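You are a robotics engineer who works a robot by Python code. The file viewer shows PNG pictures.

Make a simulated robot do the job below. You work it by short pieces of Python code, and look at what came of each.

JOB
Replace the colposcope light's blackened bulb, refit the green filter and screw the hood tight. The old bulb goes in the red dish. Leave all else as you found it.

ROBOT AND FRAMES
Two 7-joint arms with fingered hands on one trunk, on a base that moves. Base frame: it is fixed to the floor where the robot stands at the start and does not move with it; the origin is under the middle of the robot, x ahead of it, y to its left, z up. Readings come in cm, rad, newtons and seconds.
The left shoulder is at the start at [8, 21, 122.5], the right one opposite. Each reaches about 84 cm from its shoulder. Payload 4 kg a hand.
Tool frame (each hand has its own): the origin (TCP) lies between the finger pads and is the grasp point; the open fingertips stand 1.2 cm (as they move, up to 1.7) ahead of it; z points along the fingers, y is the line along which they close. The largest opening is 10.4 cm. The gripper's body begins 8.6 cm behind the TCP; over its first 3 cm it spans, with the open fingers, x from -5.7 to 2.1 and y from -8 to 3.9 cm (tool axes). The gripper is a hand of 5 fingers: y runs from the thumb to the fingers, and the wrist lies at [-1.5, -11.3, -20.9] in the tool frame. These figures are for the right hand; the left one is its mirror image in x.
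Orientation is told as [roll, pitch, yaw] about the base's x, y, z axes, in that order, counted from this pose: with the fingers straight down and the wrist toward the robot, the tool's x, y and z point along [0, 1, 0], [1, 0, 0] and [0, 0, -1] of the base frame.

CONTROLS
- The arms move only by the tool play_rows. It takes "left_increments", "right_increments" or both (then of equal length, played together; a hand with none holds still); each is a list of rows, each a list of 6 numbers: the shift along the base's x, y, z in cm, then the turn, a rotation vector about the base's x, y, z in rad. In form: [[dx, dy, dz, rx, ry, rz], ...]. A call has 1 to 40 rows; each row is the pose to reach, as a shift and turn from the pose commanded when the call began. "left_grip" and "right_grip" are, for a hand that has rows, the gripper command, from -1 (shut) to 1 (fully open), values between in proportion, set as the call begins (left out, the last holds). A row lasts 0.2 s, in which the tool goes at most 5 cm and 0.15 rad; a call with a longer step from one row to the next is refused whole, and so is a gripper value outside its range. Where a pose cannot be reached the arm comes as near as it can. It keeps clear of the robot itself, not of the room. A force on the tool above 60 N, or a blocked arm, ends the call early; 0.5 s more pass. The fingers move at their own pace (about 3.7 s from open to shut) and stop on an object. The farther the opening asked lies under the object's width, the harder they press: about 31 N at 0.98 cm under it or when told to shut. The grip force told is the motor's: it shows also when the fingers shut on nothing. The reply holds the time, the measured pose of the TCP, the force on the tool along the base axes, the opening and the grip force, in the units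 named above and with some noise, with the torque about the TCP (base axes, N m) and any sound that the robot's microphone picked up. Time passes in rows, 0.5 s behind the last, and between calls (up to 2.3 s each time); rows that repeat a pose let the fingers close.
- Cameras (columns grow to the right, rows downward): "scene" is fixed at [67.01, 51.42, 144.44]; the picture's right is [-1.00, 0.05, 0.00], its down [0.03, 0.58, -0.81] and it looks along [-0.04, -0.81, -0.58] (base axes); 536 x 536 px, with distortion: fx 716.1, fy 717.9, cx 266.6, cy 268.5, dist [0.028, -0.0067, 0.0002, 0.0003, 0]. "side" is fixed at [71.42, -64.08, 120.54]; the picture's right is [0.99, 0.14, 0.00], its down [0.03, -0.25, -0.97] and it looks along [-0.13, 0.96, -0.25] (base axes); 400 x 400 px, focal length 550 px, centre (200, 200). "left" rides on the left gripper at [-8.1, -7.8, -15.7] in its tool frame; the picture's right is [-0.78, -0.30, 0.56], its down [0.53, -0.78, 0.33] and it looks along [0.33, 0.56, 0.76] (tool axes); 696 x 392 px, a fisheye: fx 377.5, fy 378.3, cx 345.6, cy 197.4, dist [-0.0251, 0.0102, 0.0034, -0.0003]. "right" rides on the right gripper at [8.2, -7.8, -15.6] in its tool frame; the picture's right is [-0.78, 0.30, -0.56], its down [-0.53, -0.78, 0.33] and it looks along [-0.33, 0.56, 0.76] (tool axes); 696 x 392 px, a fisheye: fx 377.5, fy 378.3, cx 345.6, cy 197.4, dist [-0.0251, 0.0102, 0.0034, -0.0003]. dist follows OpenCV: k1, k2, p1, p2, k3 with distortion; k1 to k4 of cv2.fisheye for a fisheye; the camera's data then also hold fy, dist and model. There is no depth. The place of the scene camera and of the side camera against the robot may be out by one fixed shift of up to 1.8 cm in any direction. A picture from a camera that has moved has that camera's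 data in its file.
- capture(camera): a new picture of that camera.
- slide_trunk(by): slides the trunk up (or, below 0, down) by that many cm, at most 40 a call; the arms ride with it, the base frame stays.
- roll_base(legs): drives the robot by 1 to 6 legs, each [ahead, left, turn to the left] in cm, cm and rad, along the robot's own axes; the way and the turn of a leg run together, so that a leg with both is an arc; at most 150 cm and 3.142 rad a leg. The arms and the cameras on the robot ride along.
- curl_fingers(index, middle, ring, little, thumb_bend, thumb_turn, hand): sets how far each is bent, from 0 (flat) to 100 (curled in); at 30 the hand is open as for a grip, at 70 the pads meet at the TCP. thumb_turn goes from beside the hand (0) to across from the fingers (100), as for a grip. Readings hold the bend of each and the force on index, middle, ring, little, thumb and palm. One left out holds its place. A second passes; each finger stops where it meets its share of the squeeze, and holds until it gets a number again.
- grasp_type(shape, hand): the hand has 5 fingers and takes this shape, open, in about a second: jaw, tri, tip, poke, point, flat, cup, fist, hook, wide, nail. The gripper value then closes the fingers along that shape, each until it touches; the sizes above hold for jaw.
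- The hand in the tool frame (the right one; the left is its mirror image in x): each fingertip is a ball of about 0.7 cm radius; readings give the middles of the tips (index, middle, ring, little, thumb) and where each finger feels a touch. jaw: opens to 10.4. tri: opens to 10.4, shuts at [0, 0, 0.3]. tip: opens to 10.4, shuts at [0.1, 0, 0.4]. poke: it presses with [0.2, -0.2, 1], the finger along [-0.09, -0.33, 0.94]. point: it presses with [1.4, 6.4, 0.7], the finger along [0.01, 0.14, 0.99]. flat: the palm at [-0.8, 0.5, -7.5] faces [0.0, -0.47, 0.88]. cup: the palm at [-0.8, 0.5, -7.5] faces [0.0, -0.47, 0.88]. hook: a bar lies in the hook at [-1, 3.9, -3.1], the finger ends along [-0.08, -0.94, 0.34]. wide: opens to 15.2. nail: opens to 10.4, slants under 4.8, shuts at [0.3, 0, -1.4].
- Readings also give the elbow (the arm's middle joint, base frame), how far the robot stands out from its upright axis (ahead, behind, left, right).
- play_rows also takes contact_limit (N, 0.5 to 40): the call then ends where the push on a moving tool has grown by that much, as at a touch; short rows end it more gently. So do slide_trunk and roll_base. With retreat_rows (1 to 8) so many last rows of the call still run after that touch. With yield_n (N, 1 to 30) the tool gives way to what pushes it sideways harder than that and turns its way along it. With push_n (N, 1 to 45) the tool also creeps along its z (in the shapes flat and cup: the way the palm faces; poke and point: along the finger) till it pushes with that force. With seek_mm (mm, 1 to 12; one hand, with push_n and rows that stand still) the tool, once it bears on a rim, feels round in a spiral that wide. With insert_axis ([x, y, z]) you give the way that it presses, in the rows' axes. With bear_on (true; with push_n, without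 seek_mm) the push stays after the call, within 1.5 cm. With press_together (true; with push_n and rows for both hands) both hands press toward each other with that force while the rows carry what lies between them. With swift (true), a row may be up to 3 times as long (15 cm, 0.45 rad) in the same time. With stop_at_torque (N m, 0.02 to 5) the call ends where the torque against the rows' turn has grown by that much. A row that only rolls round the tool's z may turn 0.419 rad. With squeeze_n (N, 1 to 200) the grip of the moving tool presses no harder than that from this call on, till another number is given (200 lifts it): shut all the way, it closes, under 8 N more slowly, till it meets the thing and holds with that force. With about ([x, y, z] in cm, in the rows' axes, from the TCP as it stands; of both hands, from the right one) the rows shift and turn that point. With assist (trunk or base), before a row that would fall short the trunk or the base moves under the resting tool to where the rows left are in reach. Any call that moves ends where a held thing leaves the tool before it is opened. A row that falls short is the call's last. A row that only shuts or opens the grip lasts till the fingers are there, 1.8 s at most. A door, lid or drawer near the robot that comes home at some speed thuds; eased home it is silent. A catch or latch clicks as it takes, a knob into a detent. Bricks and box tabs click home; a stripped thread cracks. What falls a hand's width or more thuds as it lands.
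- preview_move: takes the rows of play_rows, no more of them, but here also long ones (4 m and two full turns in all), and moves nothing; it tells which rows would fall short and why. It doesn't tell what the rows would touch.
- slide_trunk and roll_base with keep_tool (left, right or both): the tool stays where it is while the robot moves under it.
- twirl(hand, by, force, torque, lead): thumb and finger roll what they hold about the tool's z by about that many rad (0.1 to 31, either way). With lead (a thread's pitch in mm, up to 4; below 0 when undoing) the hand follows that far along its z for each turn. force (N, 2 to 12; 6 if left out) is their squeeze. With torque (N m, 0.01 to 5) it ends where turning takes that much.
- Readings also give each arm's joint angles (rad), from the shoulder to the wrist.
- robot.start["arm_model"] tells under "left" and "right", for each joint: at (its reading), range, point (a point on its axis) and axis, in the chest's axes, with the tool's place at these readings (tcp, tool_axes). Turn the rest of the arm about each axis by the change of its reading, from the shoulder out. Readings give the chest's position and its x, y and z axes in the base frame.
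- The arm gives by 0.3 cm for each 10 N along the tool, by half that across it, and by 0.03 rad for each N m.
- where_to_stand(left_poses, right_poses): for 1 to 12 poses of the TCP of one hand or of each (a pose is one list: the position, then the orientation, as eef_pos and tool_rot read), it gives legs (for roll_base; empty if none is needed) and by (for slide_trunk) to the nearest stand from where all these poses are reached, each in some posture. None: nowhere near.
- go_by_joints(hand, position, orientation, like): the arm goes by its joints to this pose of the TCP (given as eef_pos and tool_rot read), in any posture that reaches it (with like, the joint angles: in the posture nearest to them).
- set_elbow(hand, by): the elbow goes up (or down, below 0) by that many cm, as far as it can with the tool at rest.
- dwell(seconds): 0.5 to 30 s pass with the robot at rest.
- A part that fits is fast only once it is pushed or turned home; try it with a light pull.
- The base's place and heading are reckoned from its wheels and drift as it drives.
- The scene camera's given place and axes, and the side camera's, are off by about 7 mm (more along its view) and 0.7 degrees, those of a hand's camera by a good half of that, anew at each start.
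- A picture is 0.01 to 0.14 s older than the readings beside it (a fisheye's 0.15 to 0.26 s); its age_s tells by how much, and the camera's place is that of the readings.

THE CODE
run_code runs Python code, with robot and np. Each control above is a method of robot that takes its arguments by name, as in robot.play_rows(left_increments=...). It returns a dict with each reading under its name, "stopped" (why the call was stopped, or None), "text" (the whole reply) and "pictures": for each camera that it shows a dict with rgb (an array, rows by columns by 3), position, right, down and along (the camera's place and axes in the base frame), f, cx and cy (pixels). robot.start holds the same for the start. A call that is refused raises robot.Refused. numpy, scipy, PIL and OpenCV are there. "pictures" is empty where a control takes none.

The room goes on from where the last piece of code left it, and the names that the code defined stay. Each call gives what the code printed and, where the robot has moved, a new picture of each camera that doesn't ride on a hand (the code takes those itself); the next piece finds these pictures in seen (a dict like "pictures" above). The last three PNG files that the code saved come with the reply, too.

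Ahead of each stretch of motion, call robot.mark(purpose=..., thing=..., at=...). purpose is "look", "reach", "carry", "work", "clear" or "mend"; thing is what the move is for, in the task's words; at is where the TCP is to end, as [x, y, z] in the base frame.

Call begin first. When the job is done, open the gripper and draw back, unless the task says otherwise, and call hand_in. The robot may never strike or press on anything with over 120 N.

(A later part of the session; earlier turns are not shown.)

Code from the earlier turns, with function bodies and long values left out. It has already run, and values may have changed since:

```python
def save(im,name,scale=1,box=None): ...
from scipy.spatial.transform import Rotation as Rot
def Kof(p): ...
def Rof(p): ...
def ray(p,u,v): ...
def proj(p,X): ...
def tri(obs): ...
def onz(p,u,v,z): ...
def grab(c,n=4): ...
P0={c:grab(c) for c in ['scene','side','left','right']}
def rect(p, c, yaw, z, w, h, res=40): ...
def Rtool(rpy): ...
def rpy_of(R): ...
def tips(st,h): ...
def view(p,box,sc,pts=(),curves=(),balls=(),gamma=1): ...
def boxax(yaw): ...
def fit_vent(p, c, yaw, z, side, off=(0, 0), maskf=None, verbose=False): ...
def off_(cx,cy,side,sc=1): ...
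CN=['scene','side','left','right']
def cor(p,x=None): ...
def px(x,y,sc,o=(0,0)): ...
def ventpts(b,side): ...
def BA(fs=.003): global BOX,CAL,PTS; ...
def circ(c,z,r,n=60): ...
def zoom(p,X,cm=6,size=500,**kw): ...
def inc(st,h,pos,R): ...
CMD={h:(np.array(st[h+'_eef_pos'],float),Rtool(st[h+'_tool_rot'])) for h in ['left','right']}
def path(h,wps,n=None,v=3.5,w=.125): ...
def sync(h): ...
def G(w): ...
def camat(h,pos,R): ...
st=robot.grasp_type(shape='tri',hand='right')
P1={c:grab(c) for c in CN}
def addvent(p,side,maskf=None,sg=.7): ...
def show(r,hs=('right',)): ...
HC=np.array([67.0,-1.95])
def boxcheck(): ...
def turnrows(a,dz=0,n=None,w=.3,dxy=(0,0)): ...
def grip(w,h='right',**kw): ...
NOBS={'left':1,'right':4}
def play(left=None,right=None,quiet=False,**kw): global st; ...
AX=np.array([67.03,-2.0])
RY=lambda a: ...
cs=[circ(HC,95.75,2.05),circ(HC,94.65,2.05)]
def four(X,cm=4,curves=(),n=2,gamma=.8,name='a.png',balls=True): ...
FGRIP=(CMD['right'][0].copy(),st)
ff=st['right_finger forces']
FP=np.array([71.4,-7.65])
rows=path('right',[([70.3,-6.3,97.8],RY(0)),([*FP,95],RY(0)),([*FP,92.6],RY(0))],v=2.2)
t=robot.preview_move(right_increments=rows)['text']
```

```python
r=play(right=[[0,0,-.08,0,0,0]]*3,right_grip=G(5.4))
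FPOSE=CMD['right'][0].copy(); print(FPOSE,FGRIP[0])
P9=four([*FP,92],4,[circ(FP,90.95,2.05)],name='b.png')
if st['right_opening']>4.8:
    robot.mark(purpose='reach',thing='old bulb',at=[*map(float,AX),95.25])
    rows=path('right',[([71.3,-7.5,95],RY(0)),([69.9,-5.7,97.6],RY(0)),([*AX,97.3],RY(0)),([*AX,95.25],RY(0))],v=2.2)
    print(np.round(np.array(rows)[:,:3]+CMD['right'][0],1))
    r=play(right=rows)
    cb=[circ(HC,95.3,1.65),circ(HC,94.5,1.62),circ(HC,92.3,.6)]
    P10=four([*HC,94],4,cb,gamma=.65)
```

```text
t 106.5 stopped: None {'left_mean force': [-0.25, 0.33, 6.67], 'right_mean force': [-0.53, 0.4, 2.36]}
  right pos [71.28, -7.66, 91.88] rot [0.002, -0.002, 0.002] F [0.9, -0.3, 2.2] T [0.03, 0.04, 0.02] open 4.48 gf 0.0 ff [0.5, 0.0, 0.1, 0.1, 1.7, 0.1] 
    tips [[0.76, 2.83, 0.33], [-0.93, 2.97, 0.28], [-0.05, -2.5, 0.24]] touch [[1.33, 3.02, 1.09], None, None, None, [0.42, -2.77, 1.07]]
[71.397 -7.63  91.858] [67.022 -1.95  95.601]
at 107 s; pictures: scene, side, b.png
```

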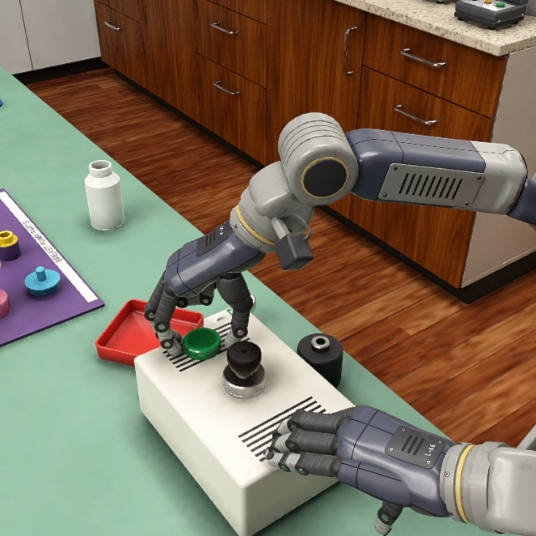

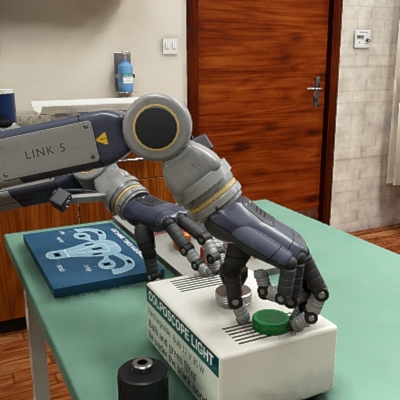

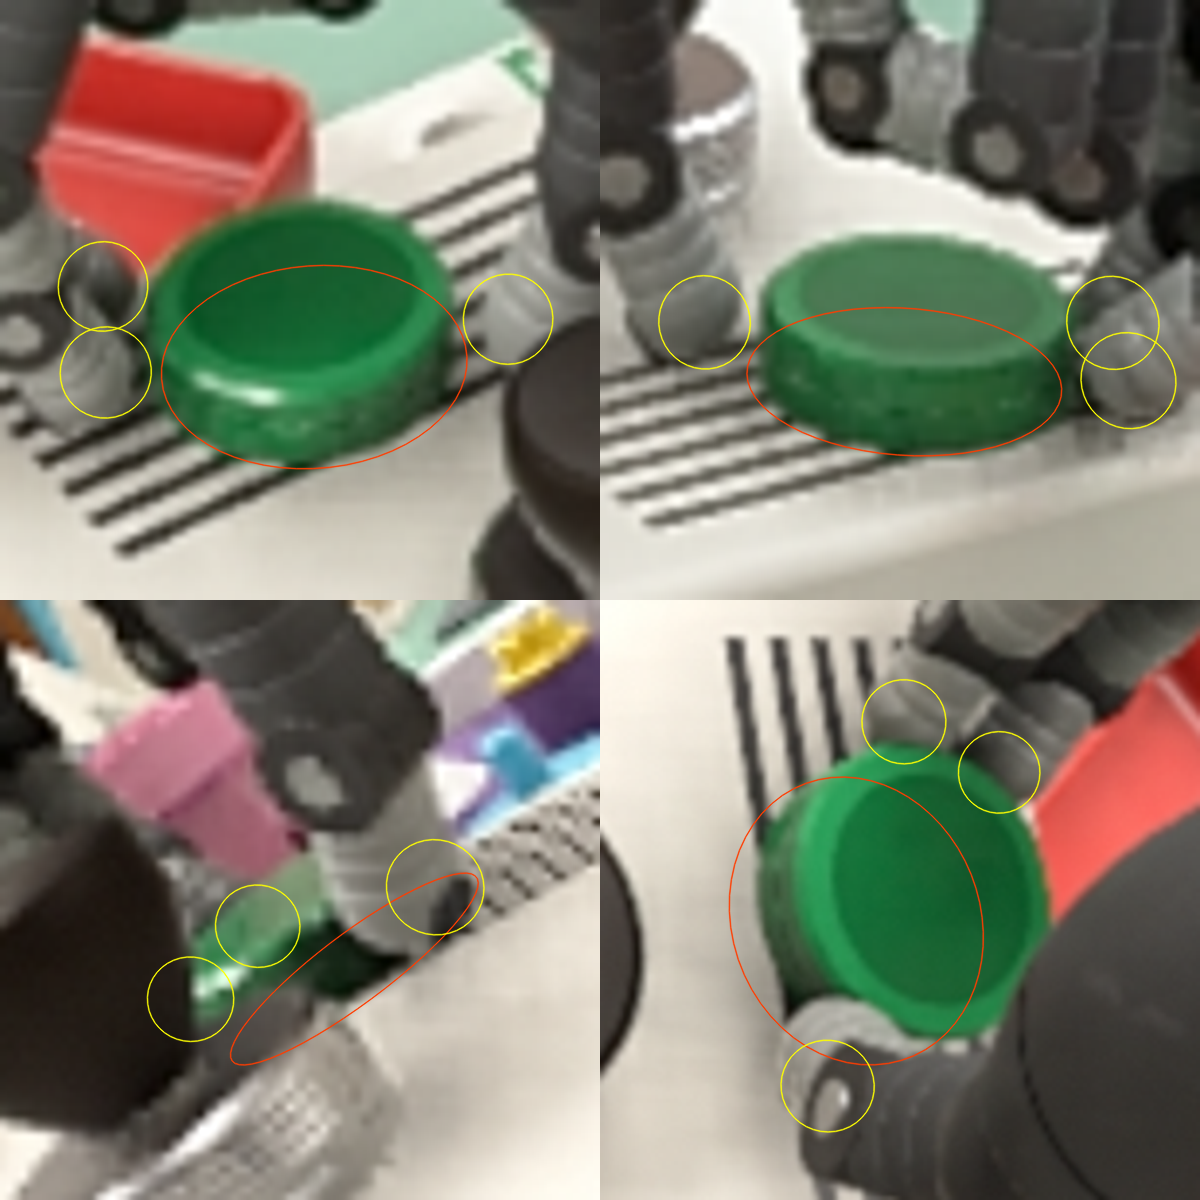

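```python
robot.mark(purpose='reach',thing='old bulb',at=[*map(float,AX),95.25])
rows=[[0,0,.25,0,0,0]]+path('right',[([71.3,-7.5,95],RY(0)),([69.9,-5.7,97.6],RY(0)),([*AX,97.3],RY(0)),([*AX,95.25],RY(0))],v=2.2)
print(np.round(np.array(rows)[:,:3]+CMD['right'][0],1))
r=play(right=rows)
cb=[circ(HC,95.3,1.65),circ(HC,94.5,1.62),circ(HC,92.3,.6)]
P10=four([*HC,94],4,cb,gamma=.65)
cf=[circ(FP,90.9,2.05),circ(FP,92.0,1.6)]
ims=[zoom(cor(P10[c]),[*FP,91.5],3.5,600,curves=cf) for c in ('scene','side','left')]
save(np.hstack(ims),'b.png')
```

```text
[[71.4 -7.6 92.1]
 [71.4 -7.6 92.9]
 [71.3 -7.6 94.2]
 [71.2 -7.3 95.7]
 [70.3 -6.3 97.3]
 [69.3 -4.9 97.6]
 [67.8 -3.  97.5]
 [67.  -2.  97.3]
 [67.  -2.  96.4]
 [67.  -2.  95.2]]
t 109.1 stopped: None {}
  right pos [66.76, -2.17, 95.12] rot [0.002, -0.004, 0.001] F [-0.5, 0.0, -1.9] T [-0.03, 0.0, 0.04] open 5.42 gf 0.1 ff [0.1, 0.0, 0.1, 0.0, 0.1, 0.0] 
    tips [[0.84, 3.42, 0.37], [-0.86, 3.36, 0.39], [0.04, -3.51, 0.31]] touch None
at 109 s; pictures: scene, side, a.png, b.png
```

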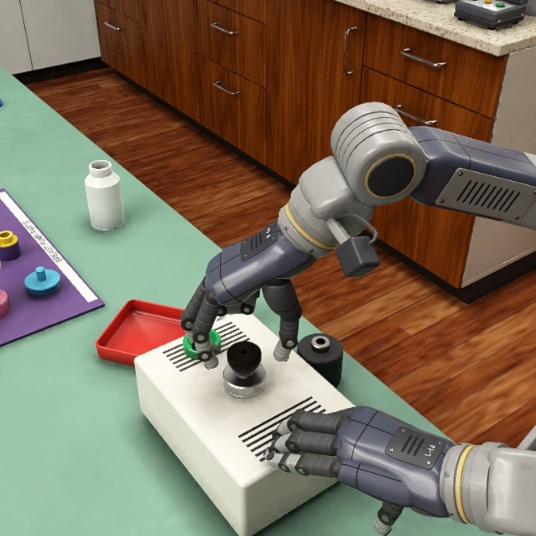

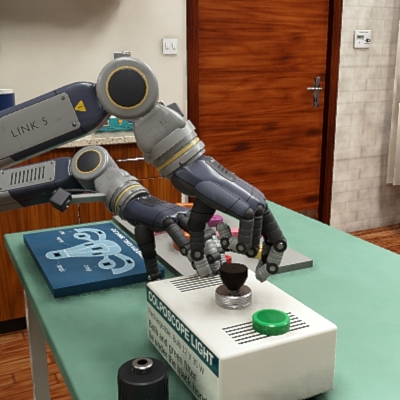

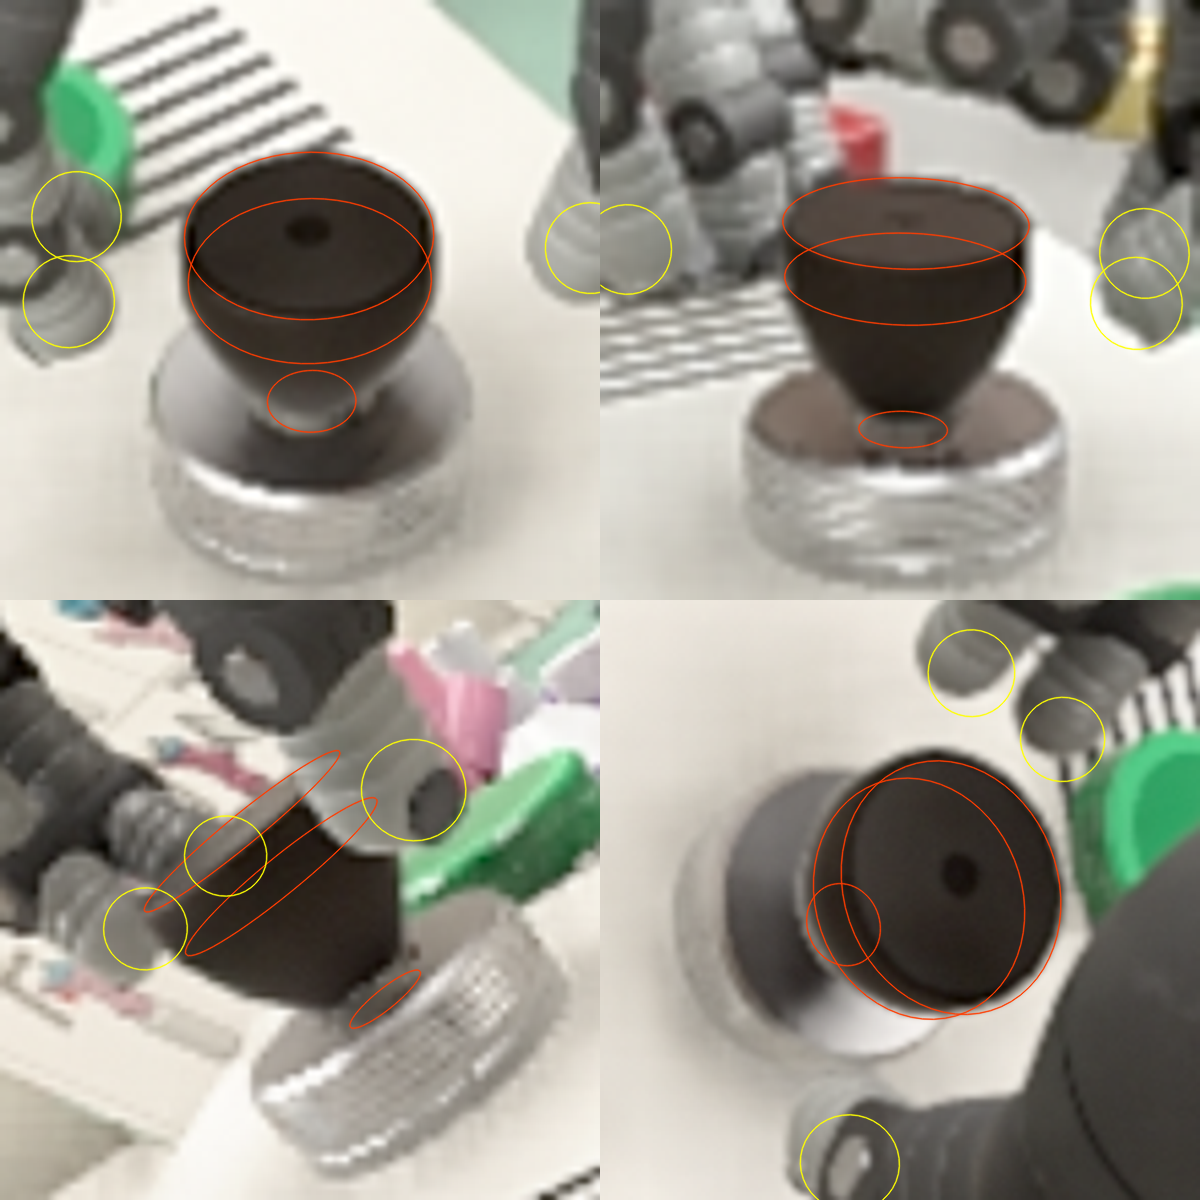

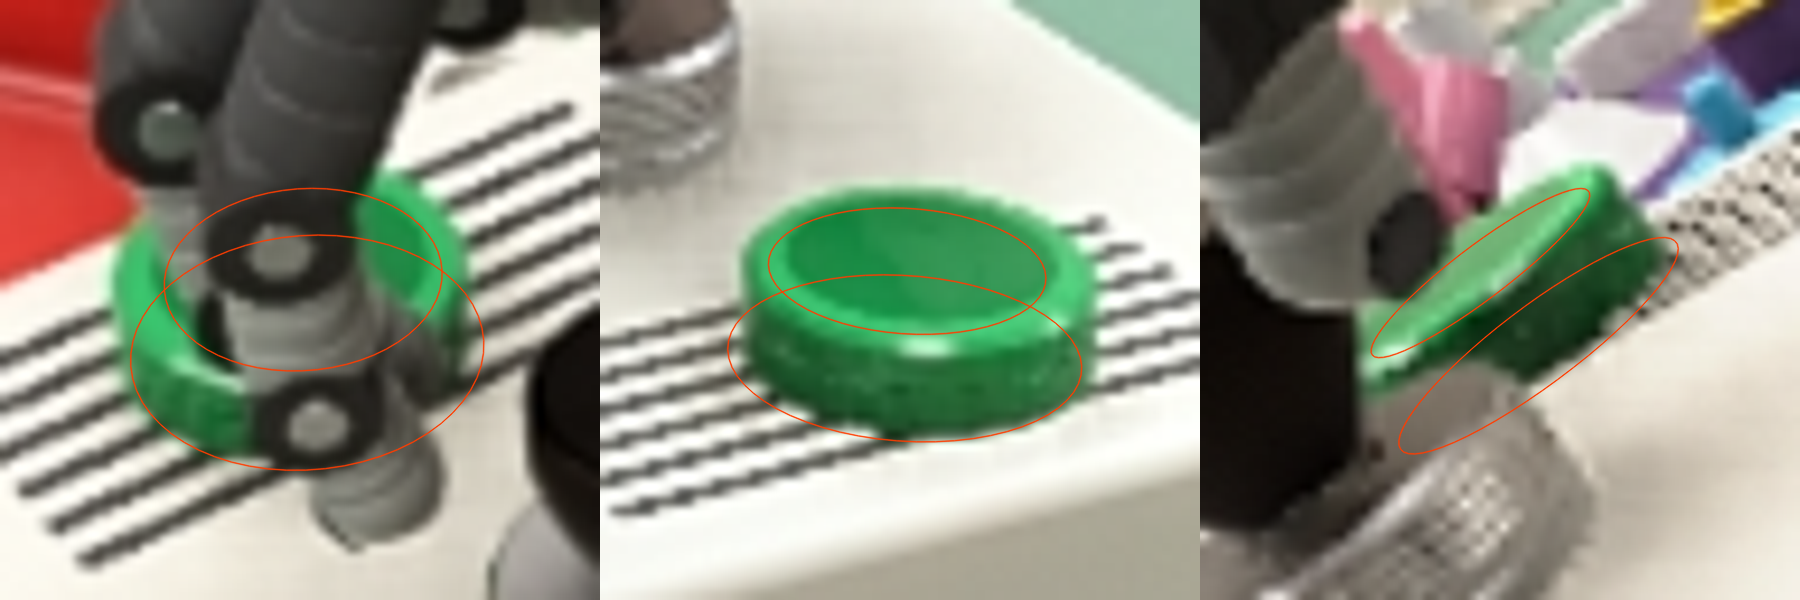

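```python
grip(1.2,squeeze_n=15)
BGRIP=(CMD['right'][0].copy(),st); P11=four([*HC,94],4,cb,name='b.png',gamma=.65,n=3)
ff=st['right_finger forces']
if ff[4]>6 and min(ff[:2])>2:
    robot.mark(purpose='work',thing='old bulb (pull out)',at=[*map(float,AX),98.2])
    r=play(right=[[0,0,z,0,0,0] for z in (.12,.28,.45,.65,.9,1.2,1.6,2.0,2.5,3.0)],contact_limit=14)
    P12=four([*HC,95],5,cb[2:],gamma=.65,n=3)
```

```text
t 110.4 stopped: None {'left_mean force': [0.25, -0.46, 6.93], 'right_mean force': [0.47, -0.03, 0.27]}
  right pos [66.74, -2.16, 95.11] rot [0.002, -0.004, 0.002] F [1.1, 0.4, 0.4] T [0.02, -0.06, -0.01] open 2.77 gf 15.3 ff [7.7, 5.7, 0.0, 0.0, 13.2, 0.0] 
    tips [[0.84, 1.95, 0.42], [-0.87, 2.08, 0.41], [0.01, -2.23, 0.33]] touch [[0.8, 1.6, 0.4], [-0.59, 1.61, 0.44], None, None, [-0.16, -1.69, 0.18]]
t 113.5 stopped: None {}
  right pos [66.84, -2.07, 98.11] rot [0.002, -0.002, 0.002] F [0.3, 0.1, -1.0] T [-0.02, 0.01, -0.04] open 2.69 gf 14.4 ff [7.3, 5.9, 0.0, 0.1, 13.6, 0.1] 
    tips [[0.84, 1.95, 0.42], [-0.89, 2.06, 0.4], [0.04, -2.32, 0.32]] touch [[0.72, 1.59, 0.34], [-0.65, 1.56, 0.44], None, None, [-0.11, -1.8, 0.34]]
at 114 s; pictures: scene, side, b.png, a.png
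```

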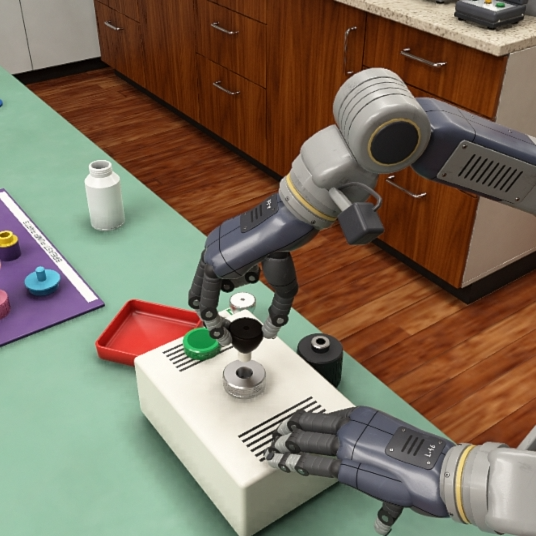

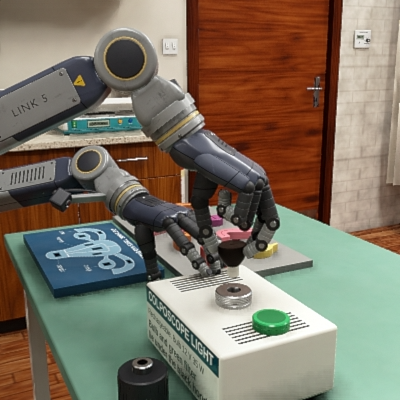

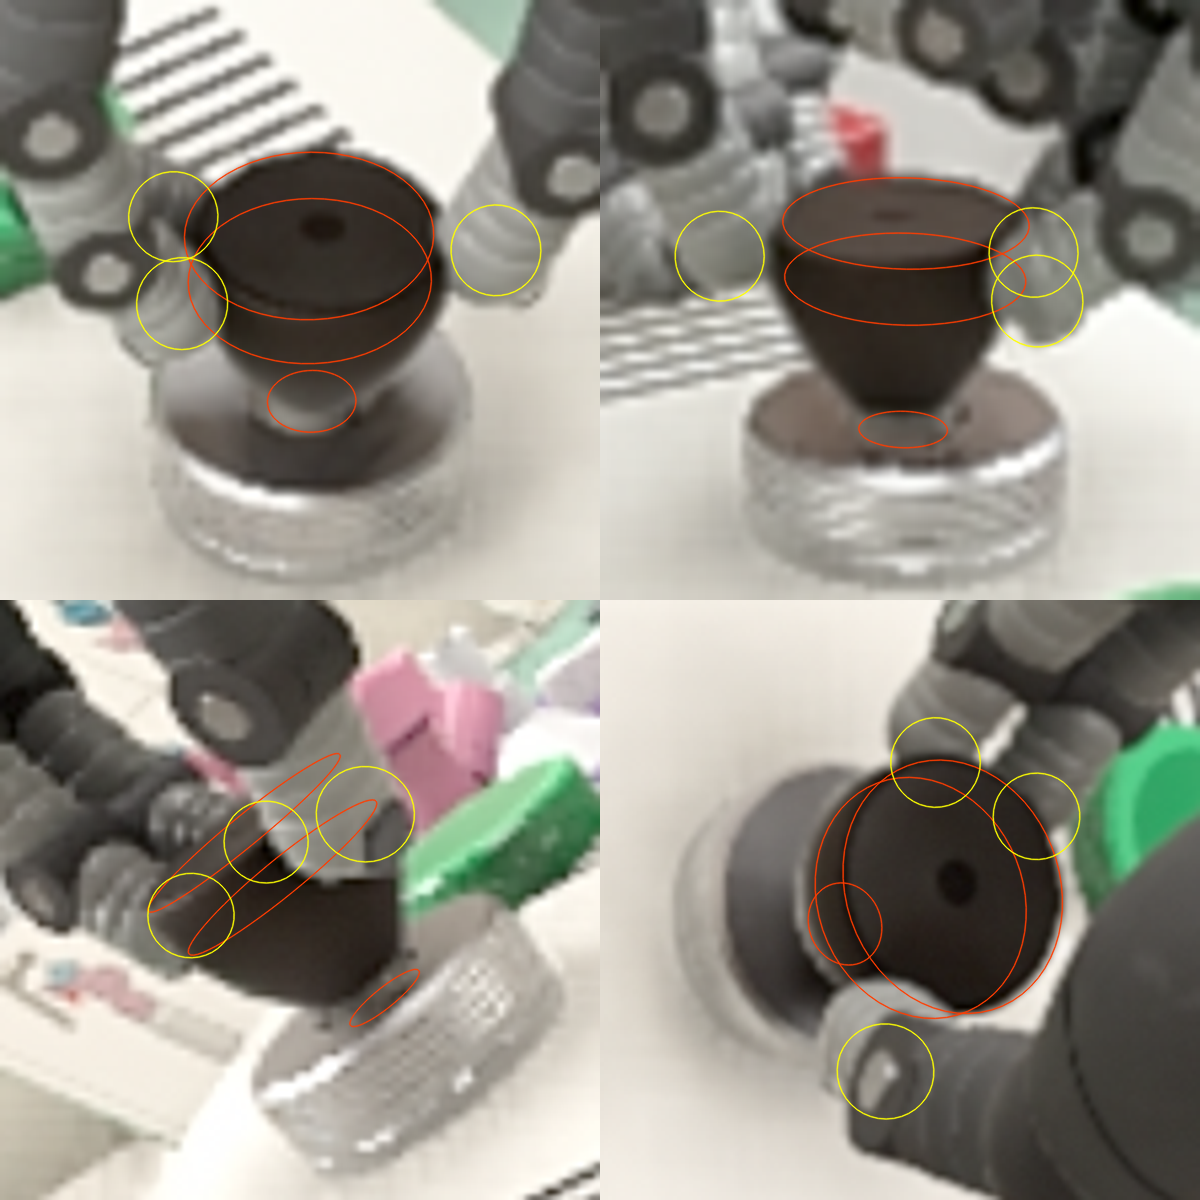

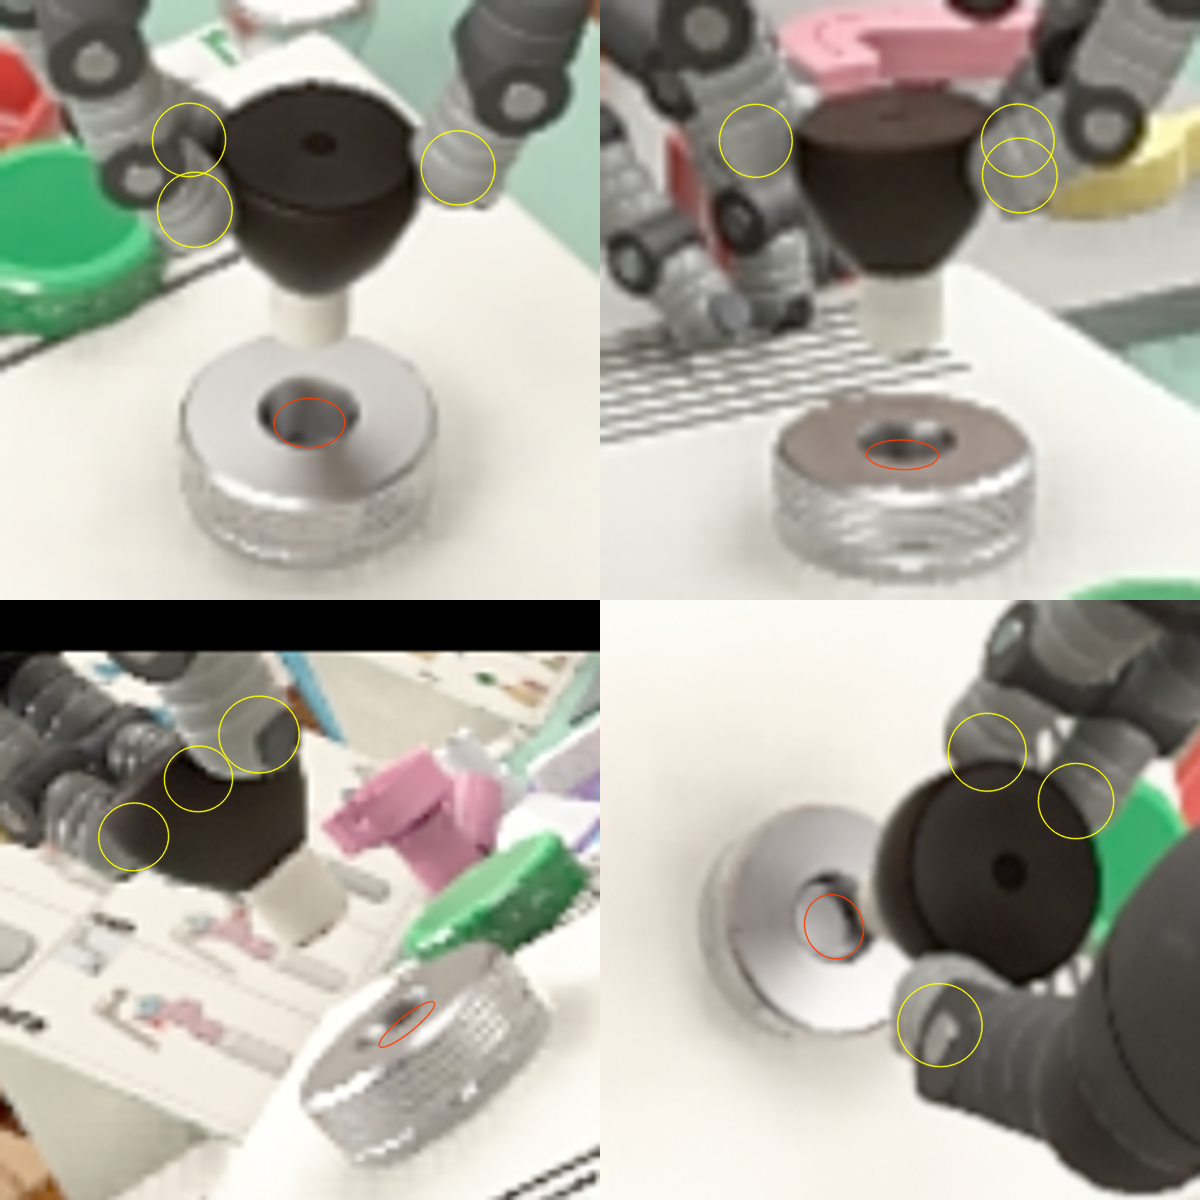

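```python
L,Rr,S,D=[cor(P0[c]) for c in ('left','right','scene','side')]; R1=cor(P1['right'])
dn=tri([(L,*px(703,222,6,(540,0))),(Rr,*px(488,292,6,(190,130))),(S,*px(404,627,2))])
df=tri([(L,*px(212,37,6,(540,0))),(Rr,*px(449,155,1.6)),(S,*px(194,689,2)),(R1,*px(608,148,2))])
dr=tri([(Rr,*px(775,80,6,(190,130))),(S,*px(265,601,2)),(R1,*px(742,183,2))])
print(dn,df,dr); DC=(dn[0]+df[0])/2; print(DC)
dl=dn[0]+df[0]-dr[0]; dish=np.array([dn[0],dr[0],df[0],dl,dn[0]])
print(BGRIP[0],CMD['right'][0])
DP=DC[:2]+[-.8,-.2]
rows=path('right',[([73,-12.5,98.3],RY(0)),([*DP,93],RY(0)),([*DP,87],RY(0))],v=3)
print(np.round(np.array(rows)[:,:3]+CMD['right'][0],1))
print(robot.preview_move(right_increments=rows)['text'])
cc=[dish,circ(DP,82.2,.65)]
save(np.hstack([zoom(p,DC,9,600,curves=cc) for p in (S,Rr,R1)]),'b.png')
```

```text
(array([ 72.22, -20.83,  85.05]), [0.15, 0.29, 0.15]) (array([ 85.05, -15.97,  84.57]), [0.12, 0.05, 0.05, 0.13]) (array([ 81.81, -24.52,  84.75]), [0.06, 0.15, 0.11])
[ 78.635 -18.4    84.81 ]
[66.963 -2.039 95.223] [66.947 -2.043 98.213]
[[ 67.5  -3.2  98.2]
 [ 68.4  -4.8  98.3]
 [ 69.4  -6.6  98.3]
 [ 70.5  -8.7  98.3]
 [ 71.8 -10.7  98.3]
 [ 73.2 -12.7  98.3]
 [ 74.9 -15.   97.5]
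 [ 76.6 -17.1  95.9]
 [ 77.7 -18.4  93.9]
 [ 77.8 -18.6  92.1]
 [ 77.8 -18.6  90.2]
 [ 77.8 -18.6  88.4]
 [ 77.8 -18.6  87. ]]
every row is in reach
right fingertips at the last pose, as now bent (base frame): [[79.8, -17.7, 86.6], [79.8, -19.5, 86.6], [77.3, -21.1, 93.5], [77.2, -22.3, 94.0], [75.5, -18.6, 86.7]]
at 114 s; pictures: scene, side, b.png
```

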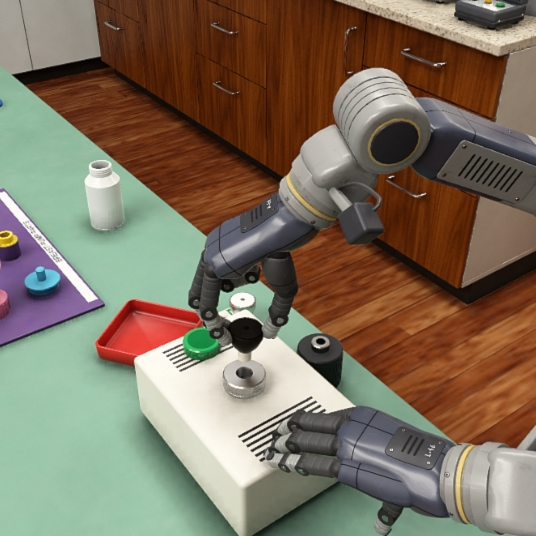

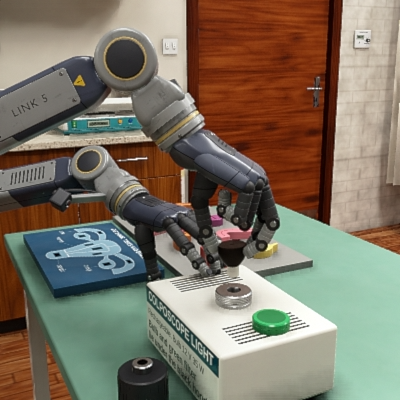

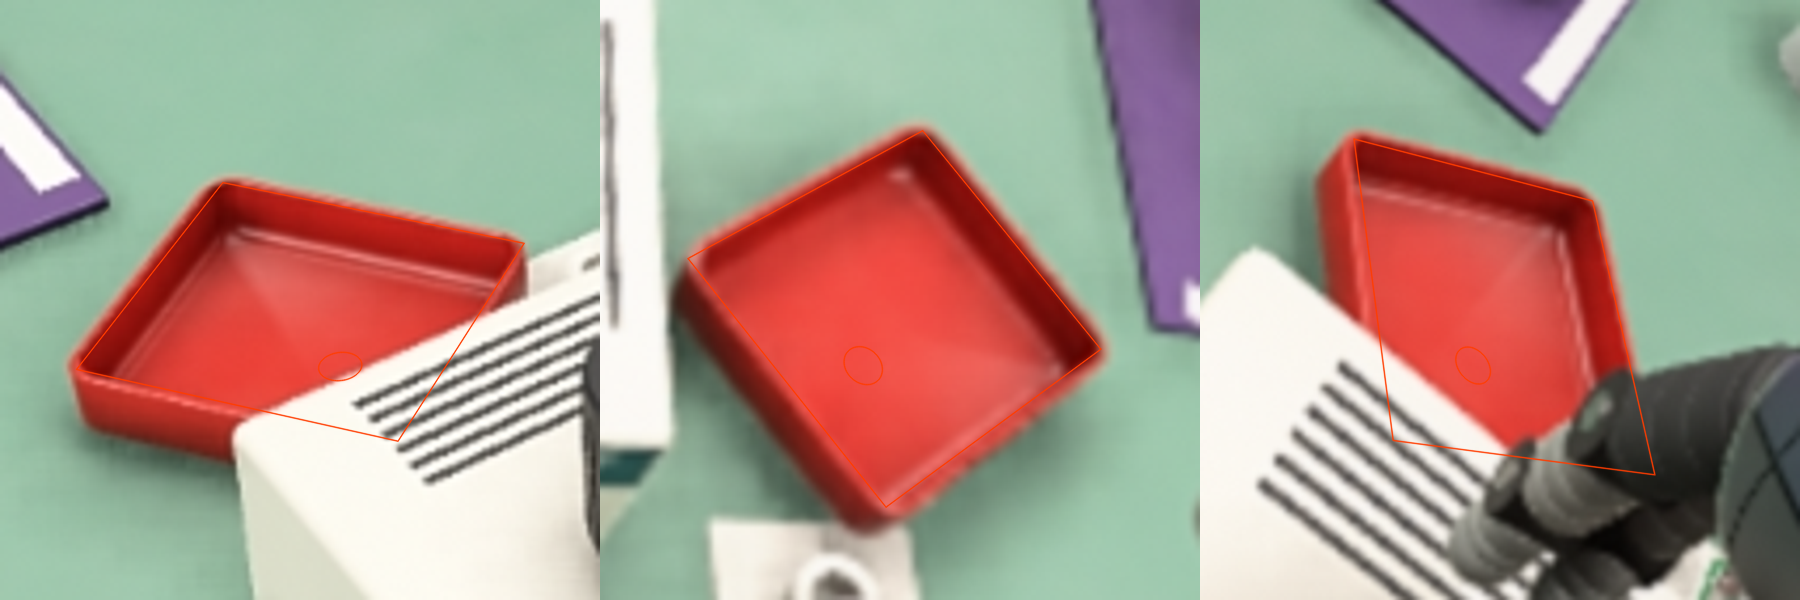

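```python
robot.mark(purpose='carry',thing='old bulb',at=[*map(float,DP),86.1])
r=play(right=rows)
if not r['stopped']:
    r=play(right=[[0,0,-z,0,0,0] for z in np.arange(.25,1.5,.17)],contact_limit=2.5)
P13={c:grab(c,3) for c in CN}; P13['st']=st
save(view(cor(P13['right']),(0,0,696,392),1.8,curves=cc),'r.png');save(view(cor(P13['left']),(300,0,600,170),4,curves=cc),'l.png')
```

```text
t 116.6 stopped: None {'right hand out of reach, approached as far as the arm can': 'row 13 (row 13: joint 4 at its end (1 is at the shoulder); short by 0.8 cm and 0.0 rad)'}
  right pos [77.87, -18.69, 87.55] rot [0.002, -0.004, 0.001] F [0.4, -0.4, 0.8] T [-0.05, -0.02, -0.04] open 2.66 gf 14.4 ff [7.6, 6.5, 0.0, 0.1, 13.7, 0.0] 
    tips [[0.84, 1.95, 0.42], [-0.72, 2.05, 0.39], [0.04, -2.32, 0.32]] touch [[0.76, 1.6, 0.42], [-0.53, 1.6, 0.39], None, None, [-0.12, -1.76, 0.33]]
t 119.0 stopped: stopped in row 8 (right hand): the force on the tool changed by as much as was asked; the commanded pose now lies on the row's line, as far along as the tool got {'stopped in row 8 (right hand)': "the force on the tool changed by as much as was asked; the commanded pose now lies on the row's line, as far along as the tool got"}
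  right pos [77.71, -18.8, 86.46] rot [0.002, -0.002, 0.001] F [0.0, -0.5, 0.6] T [0.0, 0.0, 0.02] open 2.71 gf 15.1 ff [8.5, 6.8, 0.0, 0.0, 14.5, 0.0] 
    tips [[0.84, 1.95, 0.42], [-0.88, 1.99, 0.33], [0.08, -2.24, 0.31]] touch [[0.67, 1.64, 0.33], [-0.59, 1.64, 0.38], None, None, [0.08, -1.83, 0.27]]
at 119 s; pictures: scene, side, r.png, l.png
```

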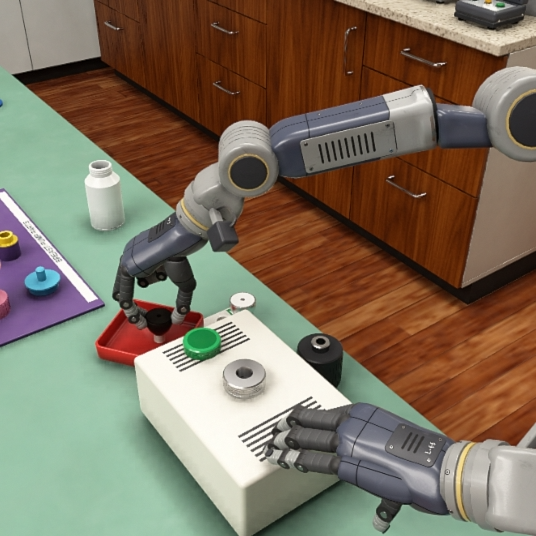

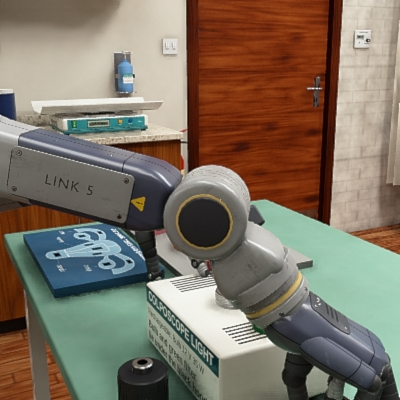

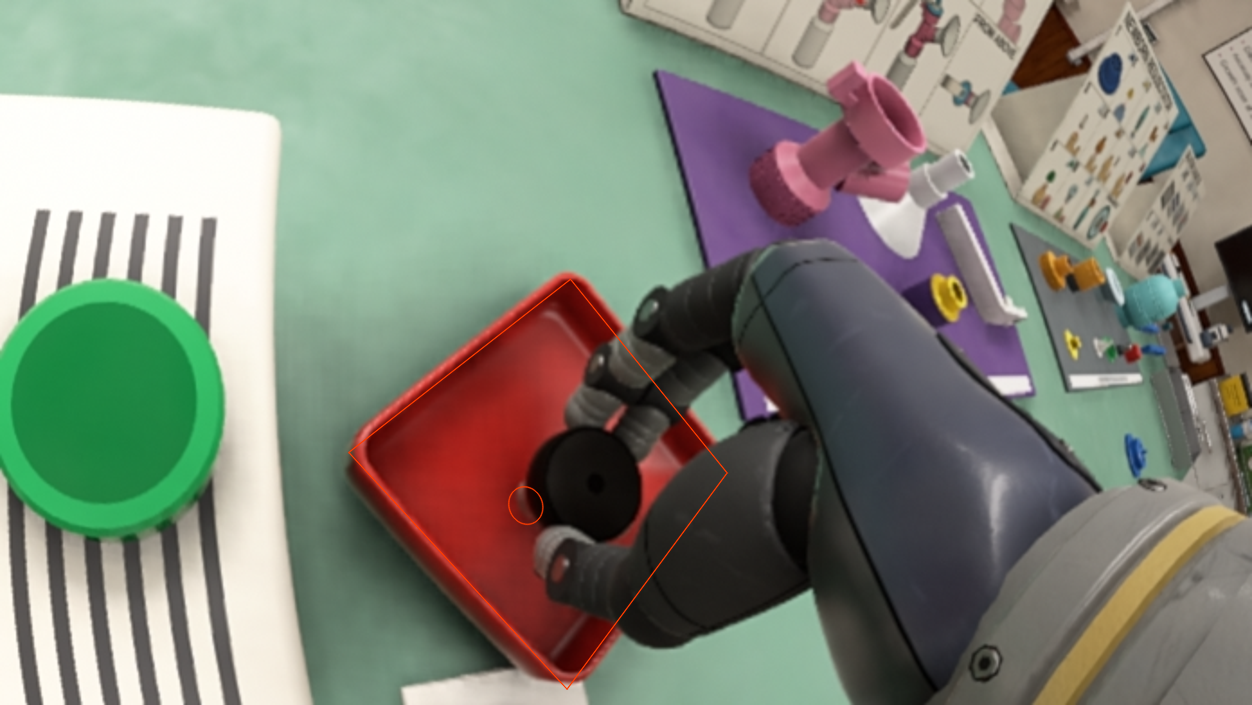

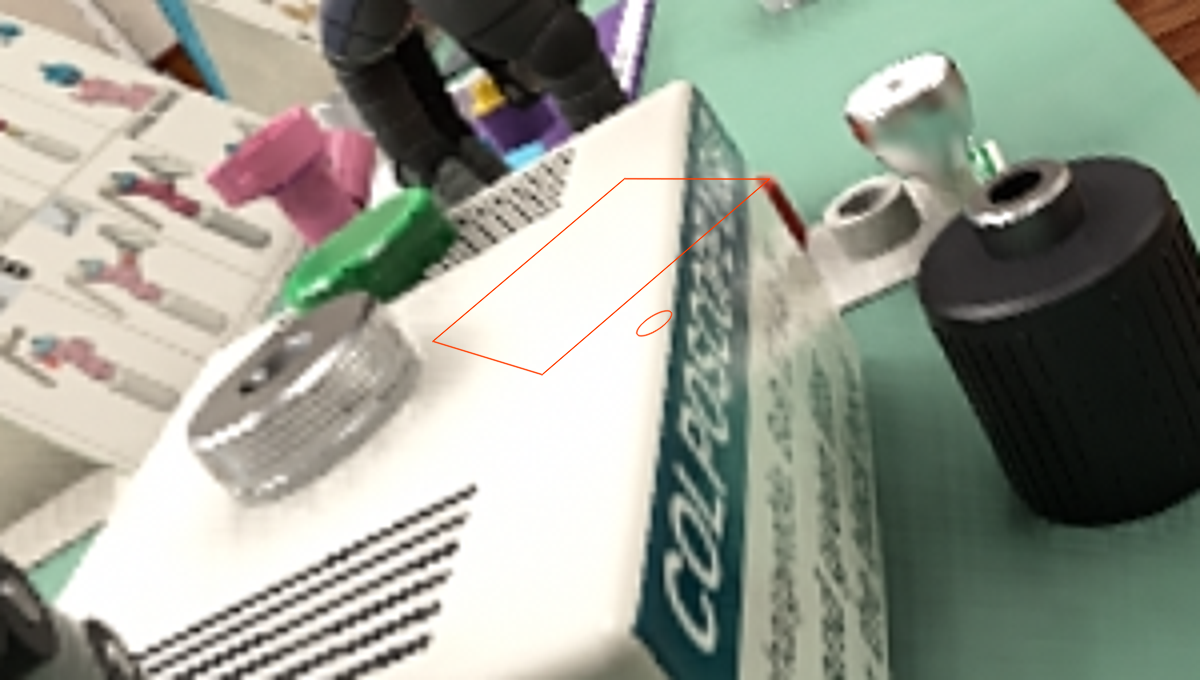

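```python
robot.mark(purpose='clear',thing='old bulb',at=[*map(float,DP),89.5])
CMD['right']=(np.array([77.76,-18.75,86.45]),RY(0)); NOBS['right']=1
grip(5.3)
sync('left'); print(st['left_wrist_force'],st['chest position'])
SP=PTS['spare']; print(SP)
robot.mark(purpose='reach',thing='spare bulb',at=[float(SP[0]),float(SP[1]),86.45])
rows=path('right',[([77.6,-18.8,89],RY(0)),([72.5,-20.4,90.6],RY(0)),([SP[0]+.1,SP[1],89.2],RY(0)),([SP[0],SP[1],86.45],RY(0))],v=2.0)
print(np.round(np.array(rows)[:,:3]+CMD['right'][0],1))
t=robot.preview_move(right_increments=rows)['text'];print(t)
if st['right_opening']>5 and t.startswith('every'):
    r=play(right=rows)
cn=[circ(SP,86.55,1.65),circ(SP,82.55,.67)]
P14=four(SP-[0,0,1],4.5,cn,n=3,gamma=1)
```

```text
t 120.8 stopped: None {'left_mean force': [0.94, -0.87, 4.08], 'right_mean force': [-0.15, 0.0, 0.4]}
  right pos [77.72, -18.8, 86.43] rot [0.002, -0.002, 0.001] F [-0.4, 0.6, 0.5] T [0.01, -0.03, 0.02] open 5.26 gf 0.2 ff [0.1, 0.0, 0.0, 0.0, 0.0, 0.0] 
    tips [[0.86, 3.32, 0.34], [-0.75, 3.47, 0.34], [0.0, -3.51, 0.35]] touch None
[0.9, 0.7, 4.5] [0.33, -0.06, 122.68]
[ 67.049 -21.873  86.583]
[[ 77.7 -18.8  87.4]
 [ 77.7 -18.8  88.6]
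 [ 77.4 -18.9  89.3]
 [ 76.2 -19.2  90. ]
 [ 74.2 -19.9  90.4]
 [ 72.3 -20.4  90.6]
 [ 70.3 -21.   90.4]
 [ 68.4 -21.6  90. ]
 [ 67.3 -21.8  89.4]
 [ 67.1 -21.9  88.6]
 [ 67.1 -21.9  87.4]
 [ 67.  -21.9  86.4]]
every row is in reach
right fingertips at the last pose, as now bent (base frame): [[70.1, -20.9, 86.2], [70.2, -22.6, 86.2], [66.1, -24.3, 92.2], [66.0, -25.4, 92.8], [63.3, -21.8, 86.3]]
t 124.3 stopped: None {}
  right pos [66.88, -21.83, 86.48] rot [0.002, -0.004, 0.002] F [0.2, 0.4, -0.1] T [0.01, 0.01, 0.03] open 5.26 gf 0.1 ff [0.0, 0.1, 0.0, 0.0, 0.0, 0.0] 
    tips [[0.86, 3.32, 0.34], [-0.75, 3.47, 0.34], [0.0, -3.51, 0.35]] touch None
at 124 s; pictures: scene, side, a.png
```

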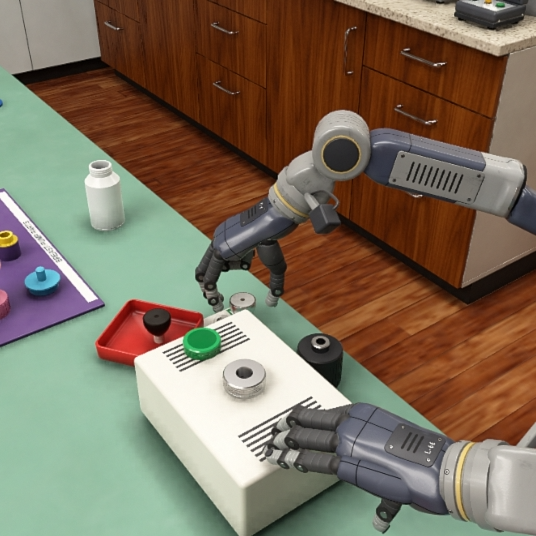

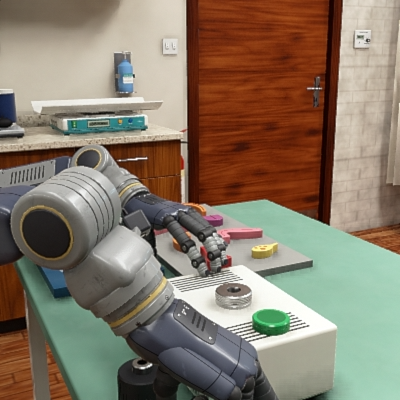

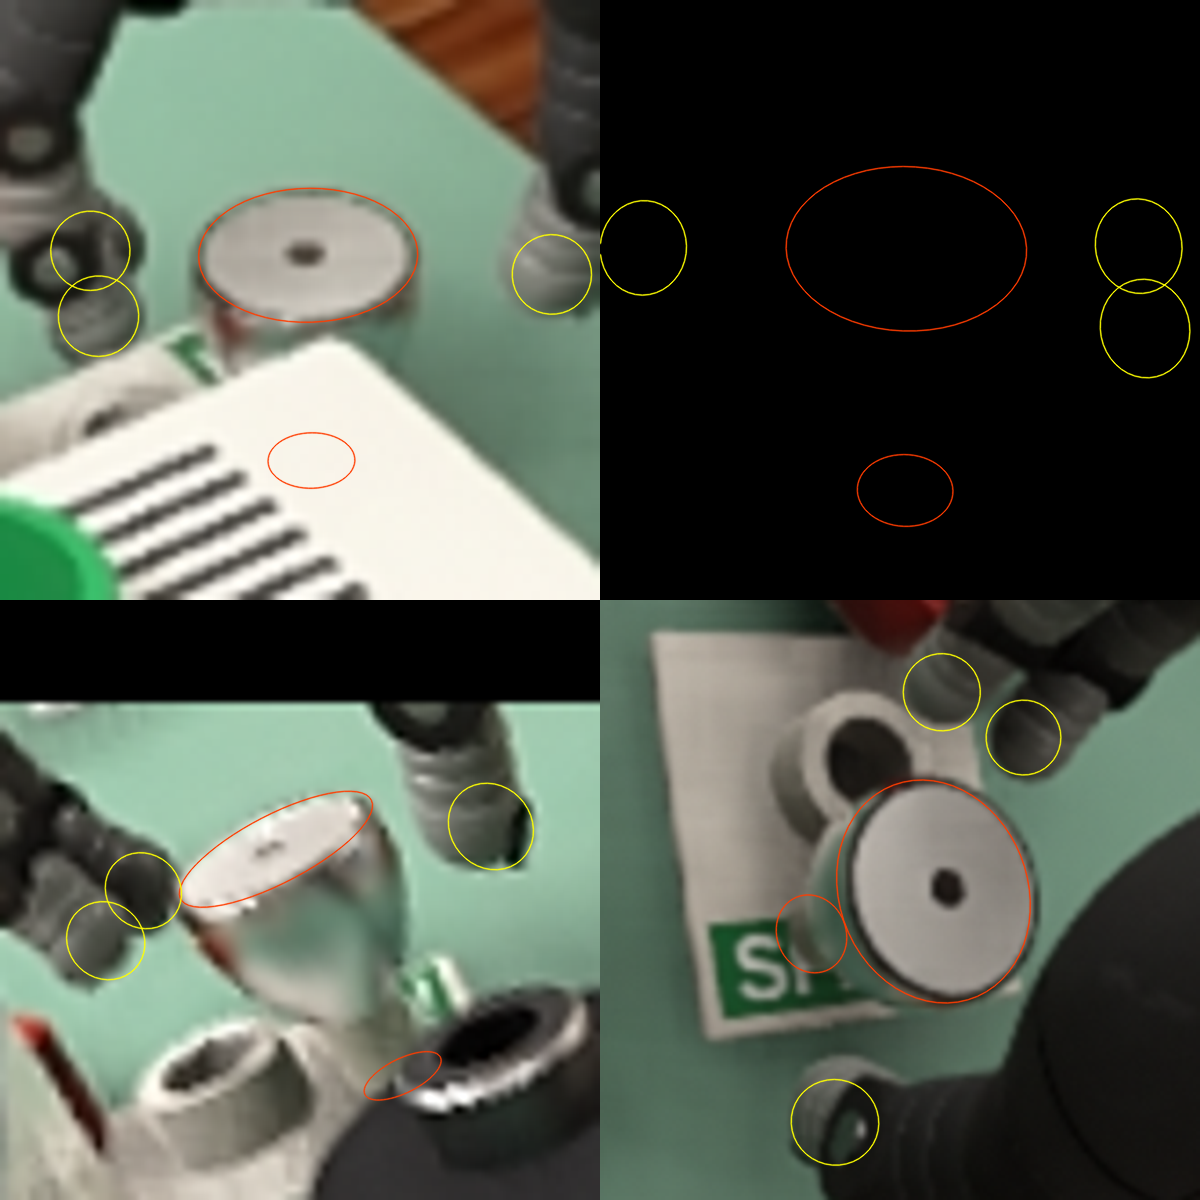

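```python
def dot(p,X,rad=.6):
    q=cor(p); uv=proj(q,X)[0]; R=rad*q['f']/np.linalg.norm(np.array(X)-q['position'])
    g=p['rgb'].mean(2); vv,uu=np.mgrid[:g.shape[0],:g.shape[1]]
    for it in range(4):
        m=(uu-uv[0])**2+(vv-uv[1])**2<R*R; bg=np.percentile(g[m],65); w=np.clip(bg-g-(bg-g[m].min())*.35,0,None)*m
        uv=np.array([(w*uu).sum(),(w*vv).sum()])/w.sum()
    return uv
def intool(Q,X): s=Q['st']; return Rtool(s['right_tool_rot']).T@(X-np.array(s['right_eef_pos']))
for nm,Q,X in [('old open',P10,[*HC,95.3]),('old held',P12,[66.85,-2,98.3]),('spare',P14,SP)]:
    a=dot(Q['right'],X); b=dot(Q['scene'],X); T=tri([(cor(Q['right']),*a),(cor(Q['scene']),*b)]); W=onz(cor(Q['right']),*a,X[2])
    print(nm,a,b,T,W,intool(Q,W),onz(cor(Q['scene']),*b,X[2]))
print(CMD['right'][0])
```

```text
old open [332.643 265.492] [243.542 351.306] (array([67.04, -1.85, 95.48]), [0.04, 0.04]) [67.169 -1.974 95.3  ] [ 0.196  0.41  -0.178] [67.017 -2.016 95.3  ]
old held [331.665 268.43 ] [245.755 327.495] (array([66.8 , -1.84, 98.54]), [0.04, 0.04]) [66.952 -1.991 98.3  ] [ 0.079  0.112 -0.19 ] [66.767 -2.084 98.3  ]
spare [332.68 267.3 ] [242.133 299.249] (array([ 67.13, -22.01,  86.49]), [0.06, 0.06]) [ 67.141 -22.     86.583] [-0.17   0.261 -0.103] [ 67.092 -21.814  86.583]
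[ 66.992 -21.861  86.461]
at 124 s; pictures: none, as the robot has not moved
```

```python
r=play(right=[[.13,-.1,-.1,0,0,0]]*5,right_grip=G(1.2),squeeze_n=15)
P15=four(SP-[0,0,1],4.5,cn,n=2,gamma=1,name='b.png'); print(dot(P15['right'],SP),dot(P15['scene'],SP))
ff=st['right_finger forces']
if ff[4]>8 and min(ff[:2])>3 and 2.3<st['right_opening']<3.2:
    robot.mark(purpose='carry',thing='spare bulb',at=[*map(float,AX),97.1])
    c=CMD['right'][0]
    rows=path('right',[([c[0],c[1],90.5],RY(0)),([67.05,-20.3,96.3],RY(0)),([67.0,-11,99],RY(0)),([67.03,-2.5,98.6],RY(0)),([67.03,-1.97,97.1],RY(0))],v=3)
    print(np.round(np.array(rows)[:,:3]+CMD['right'][0],1))
    t=robot.preview_move(right_increments=rows)['text'];print(t)
    if t.startswith('every'):
        r=play(right=rows)
        ch=[circ(HC,92.55,.8),circ(HC,93.2,.67)]
        P16=four([*HC,94.3],4,ch,n=4,gamma=1)
```

```text
t 126.3 stopped: None {'left_mean force': [0.6, -0.98, 4.33], 'right_mean force': [-0.13, 0.04, 1.23]}
  right pos [66.92, -22.0, 86.54] rot [0.002, -0.002, 0.001] F [-0.5, 0.1, 2.2] T [-0.02, 0.05, 0.01] open 2.68 gf 10.9 ff [4.6, 5.7, 0.0, 0.1, 10.5, 0.0] 
    tips [[0.96, 1.84, 0.4], [-0.91, 1.99, 0.38], [-0.05, -2.3, 0.33]] touch [[0.75, 1.38, 0.39], [-0.65, 1.62, 0.44], None, None, [0.04, -1.78, 0.48]]
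[329.442 271.801] [243.797 299.262]
[[ 67.1 -22.   87.6]
 [ 67.1 -22.   89.2]
 [ 67.1 -21.9  91.2]
 [ 67.1 -21.5  93.8]
 [ 67.1 -20.5  96. ]
 [ 67.  -19.   97.2]
 [ 67.  -16.4  98.2]
 [ 67.  -13.3  98.8]
 [ 67.  -10.5  99. ]
 [ 67.   -7.7  99. ]
 [ 67.   -5.1  98.9]
 [ 67.   -3.2  98.7]
 [ 67.   -2.3  98.4]
 [ 67.   -2.   97.1]]
every row is in reach
right fingertips at the last pose, as now bent (base frame): [[68.8, -1.0, 96.8], [68.9, -2.8, 96.8], [66.3, -4.4, 103.6], [66.3, -5.6, 104.2], [64.6, -1.9, 96.9]]
t 130.3 stopped: None {}
  right pos [66.98, -2.08, 97.09] rot [0.002, -0.002, 0.001] F [-1.1, -0.8, 0.0] T [-0.02, -0.01, -0.01] open 2.66 gf 12.1 ff [4.8, 5.5, 0.0, 0.0, 9.8, 0.0] 
    tips [[0.96, 1.84, 0.4], [-0.91, 1.99, 0.38], [-0.05, -2.3, 0.33]] touch [[0.79, 1.42, 0.36], [-0.78, 1.59, 0.45], None, None, [-0.16, -1.73, 0.57]]
at 130 s; pictures: scene, side, b.png, a.png
```

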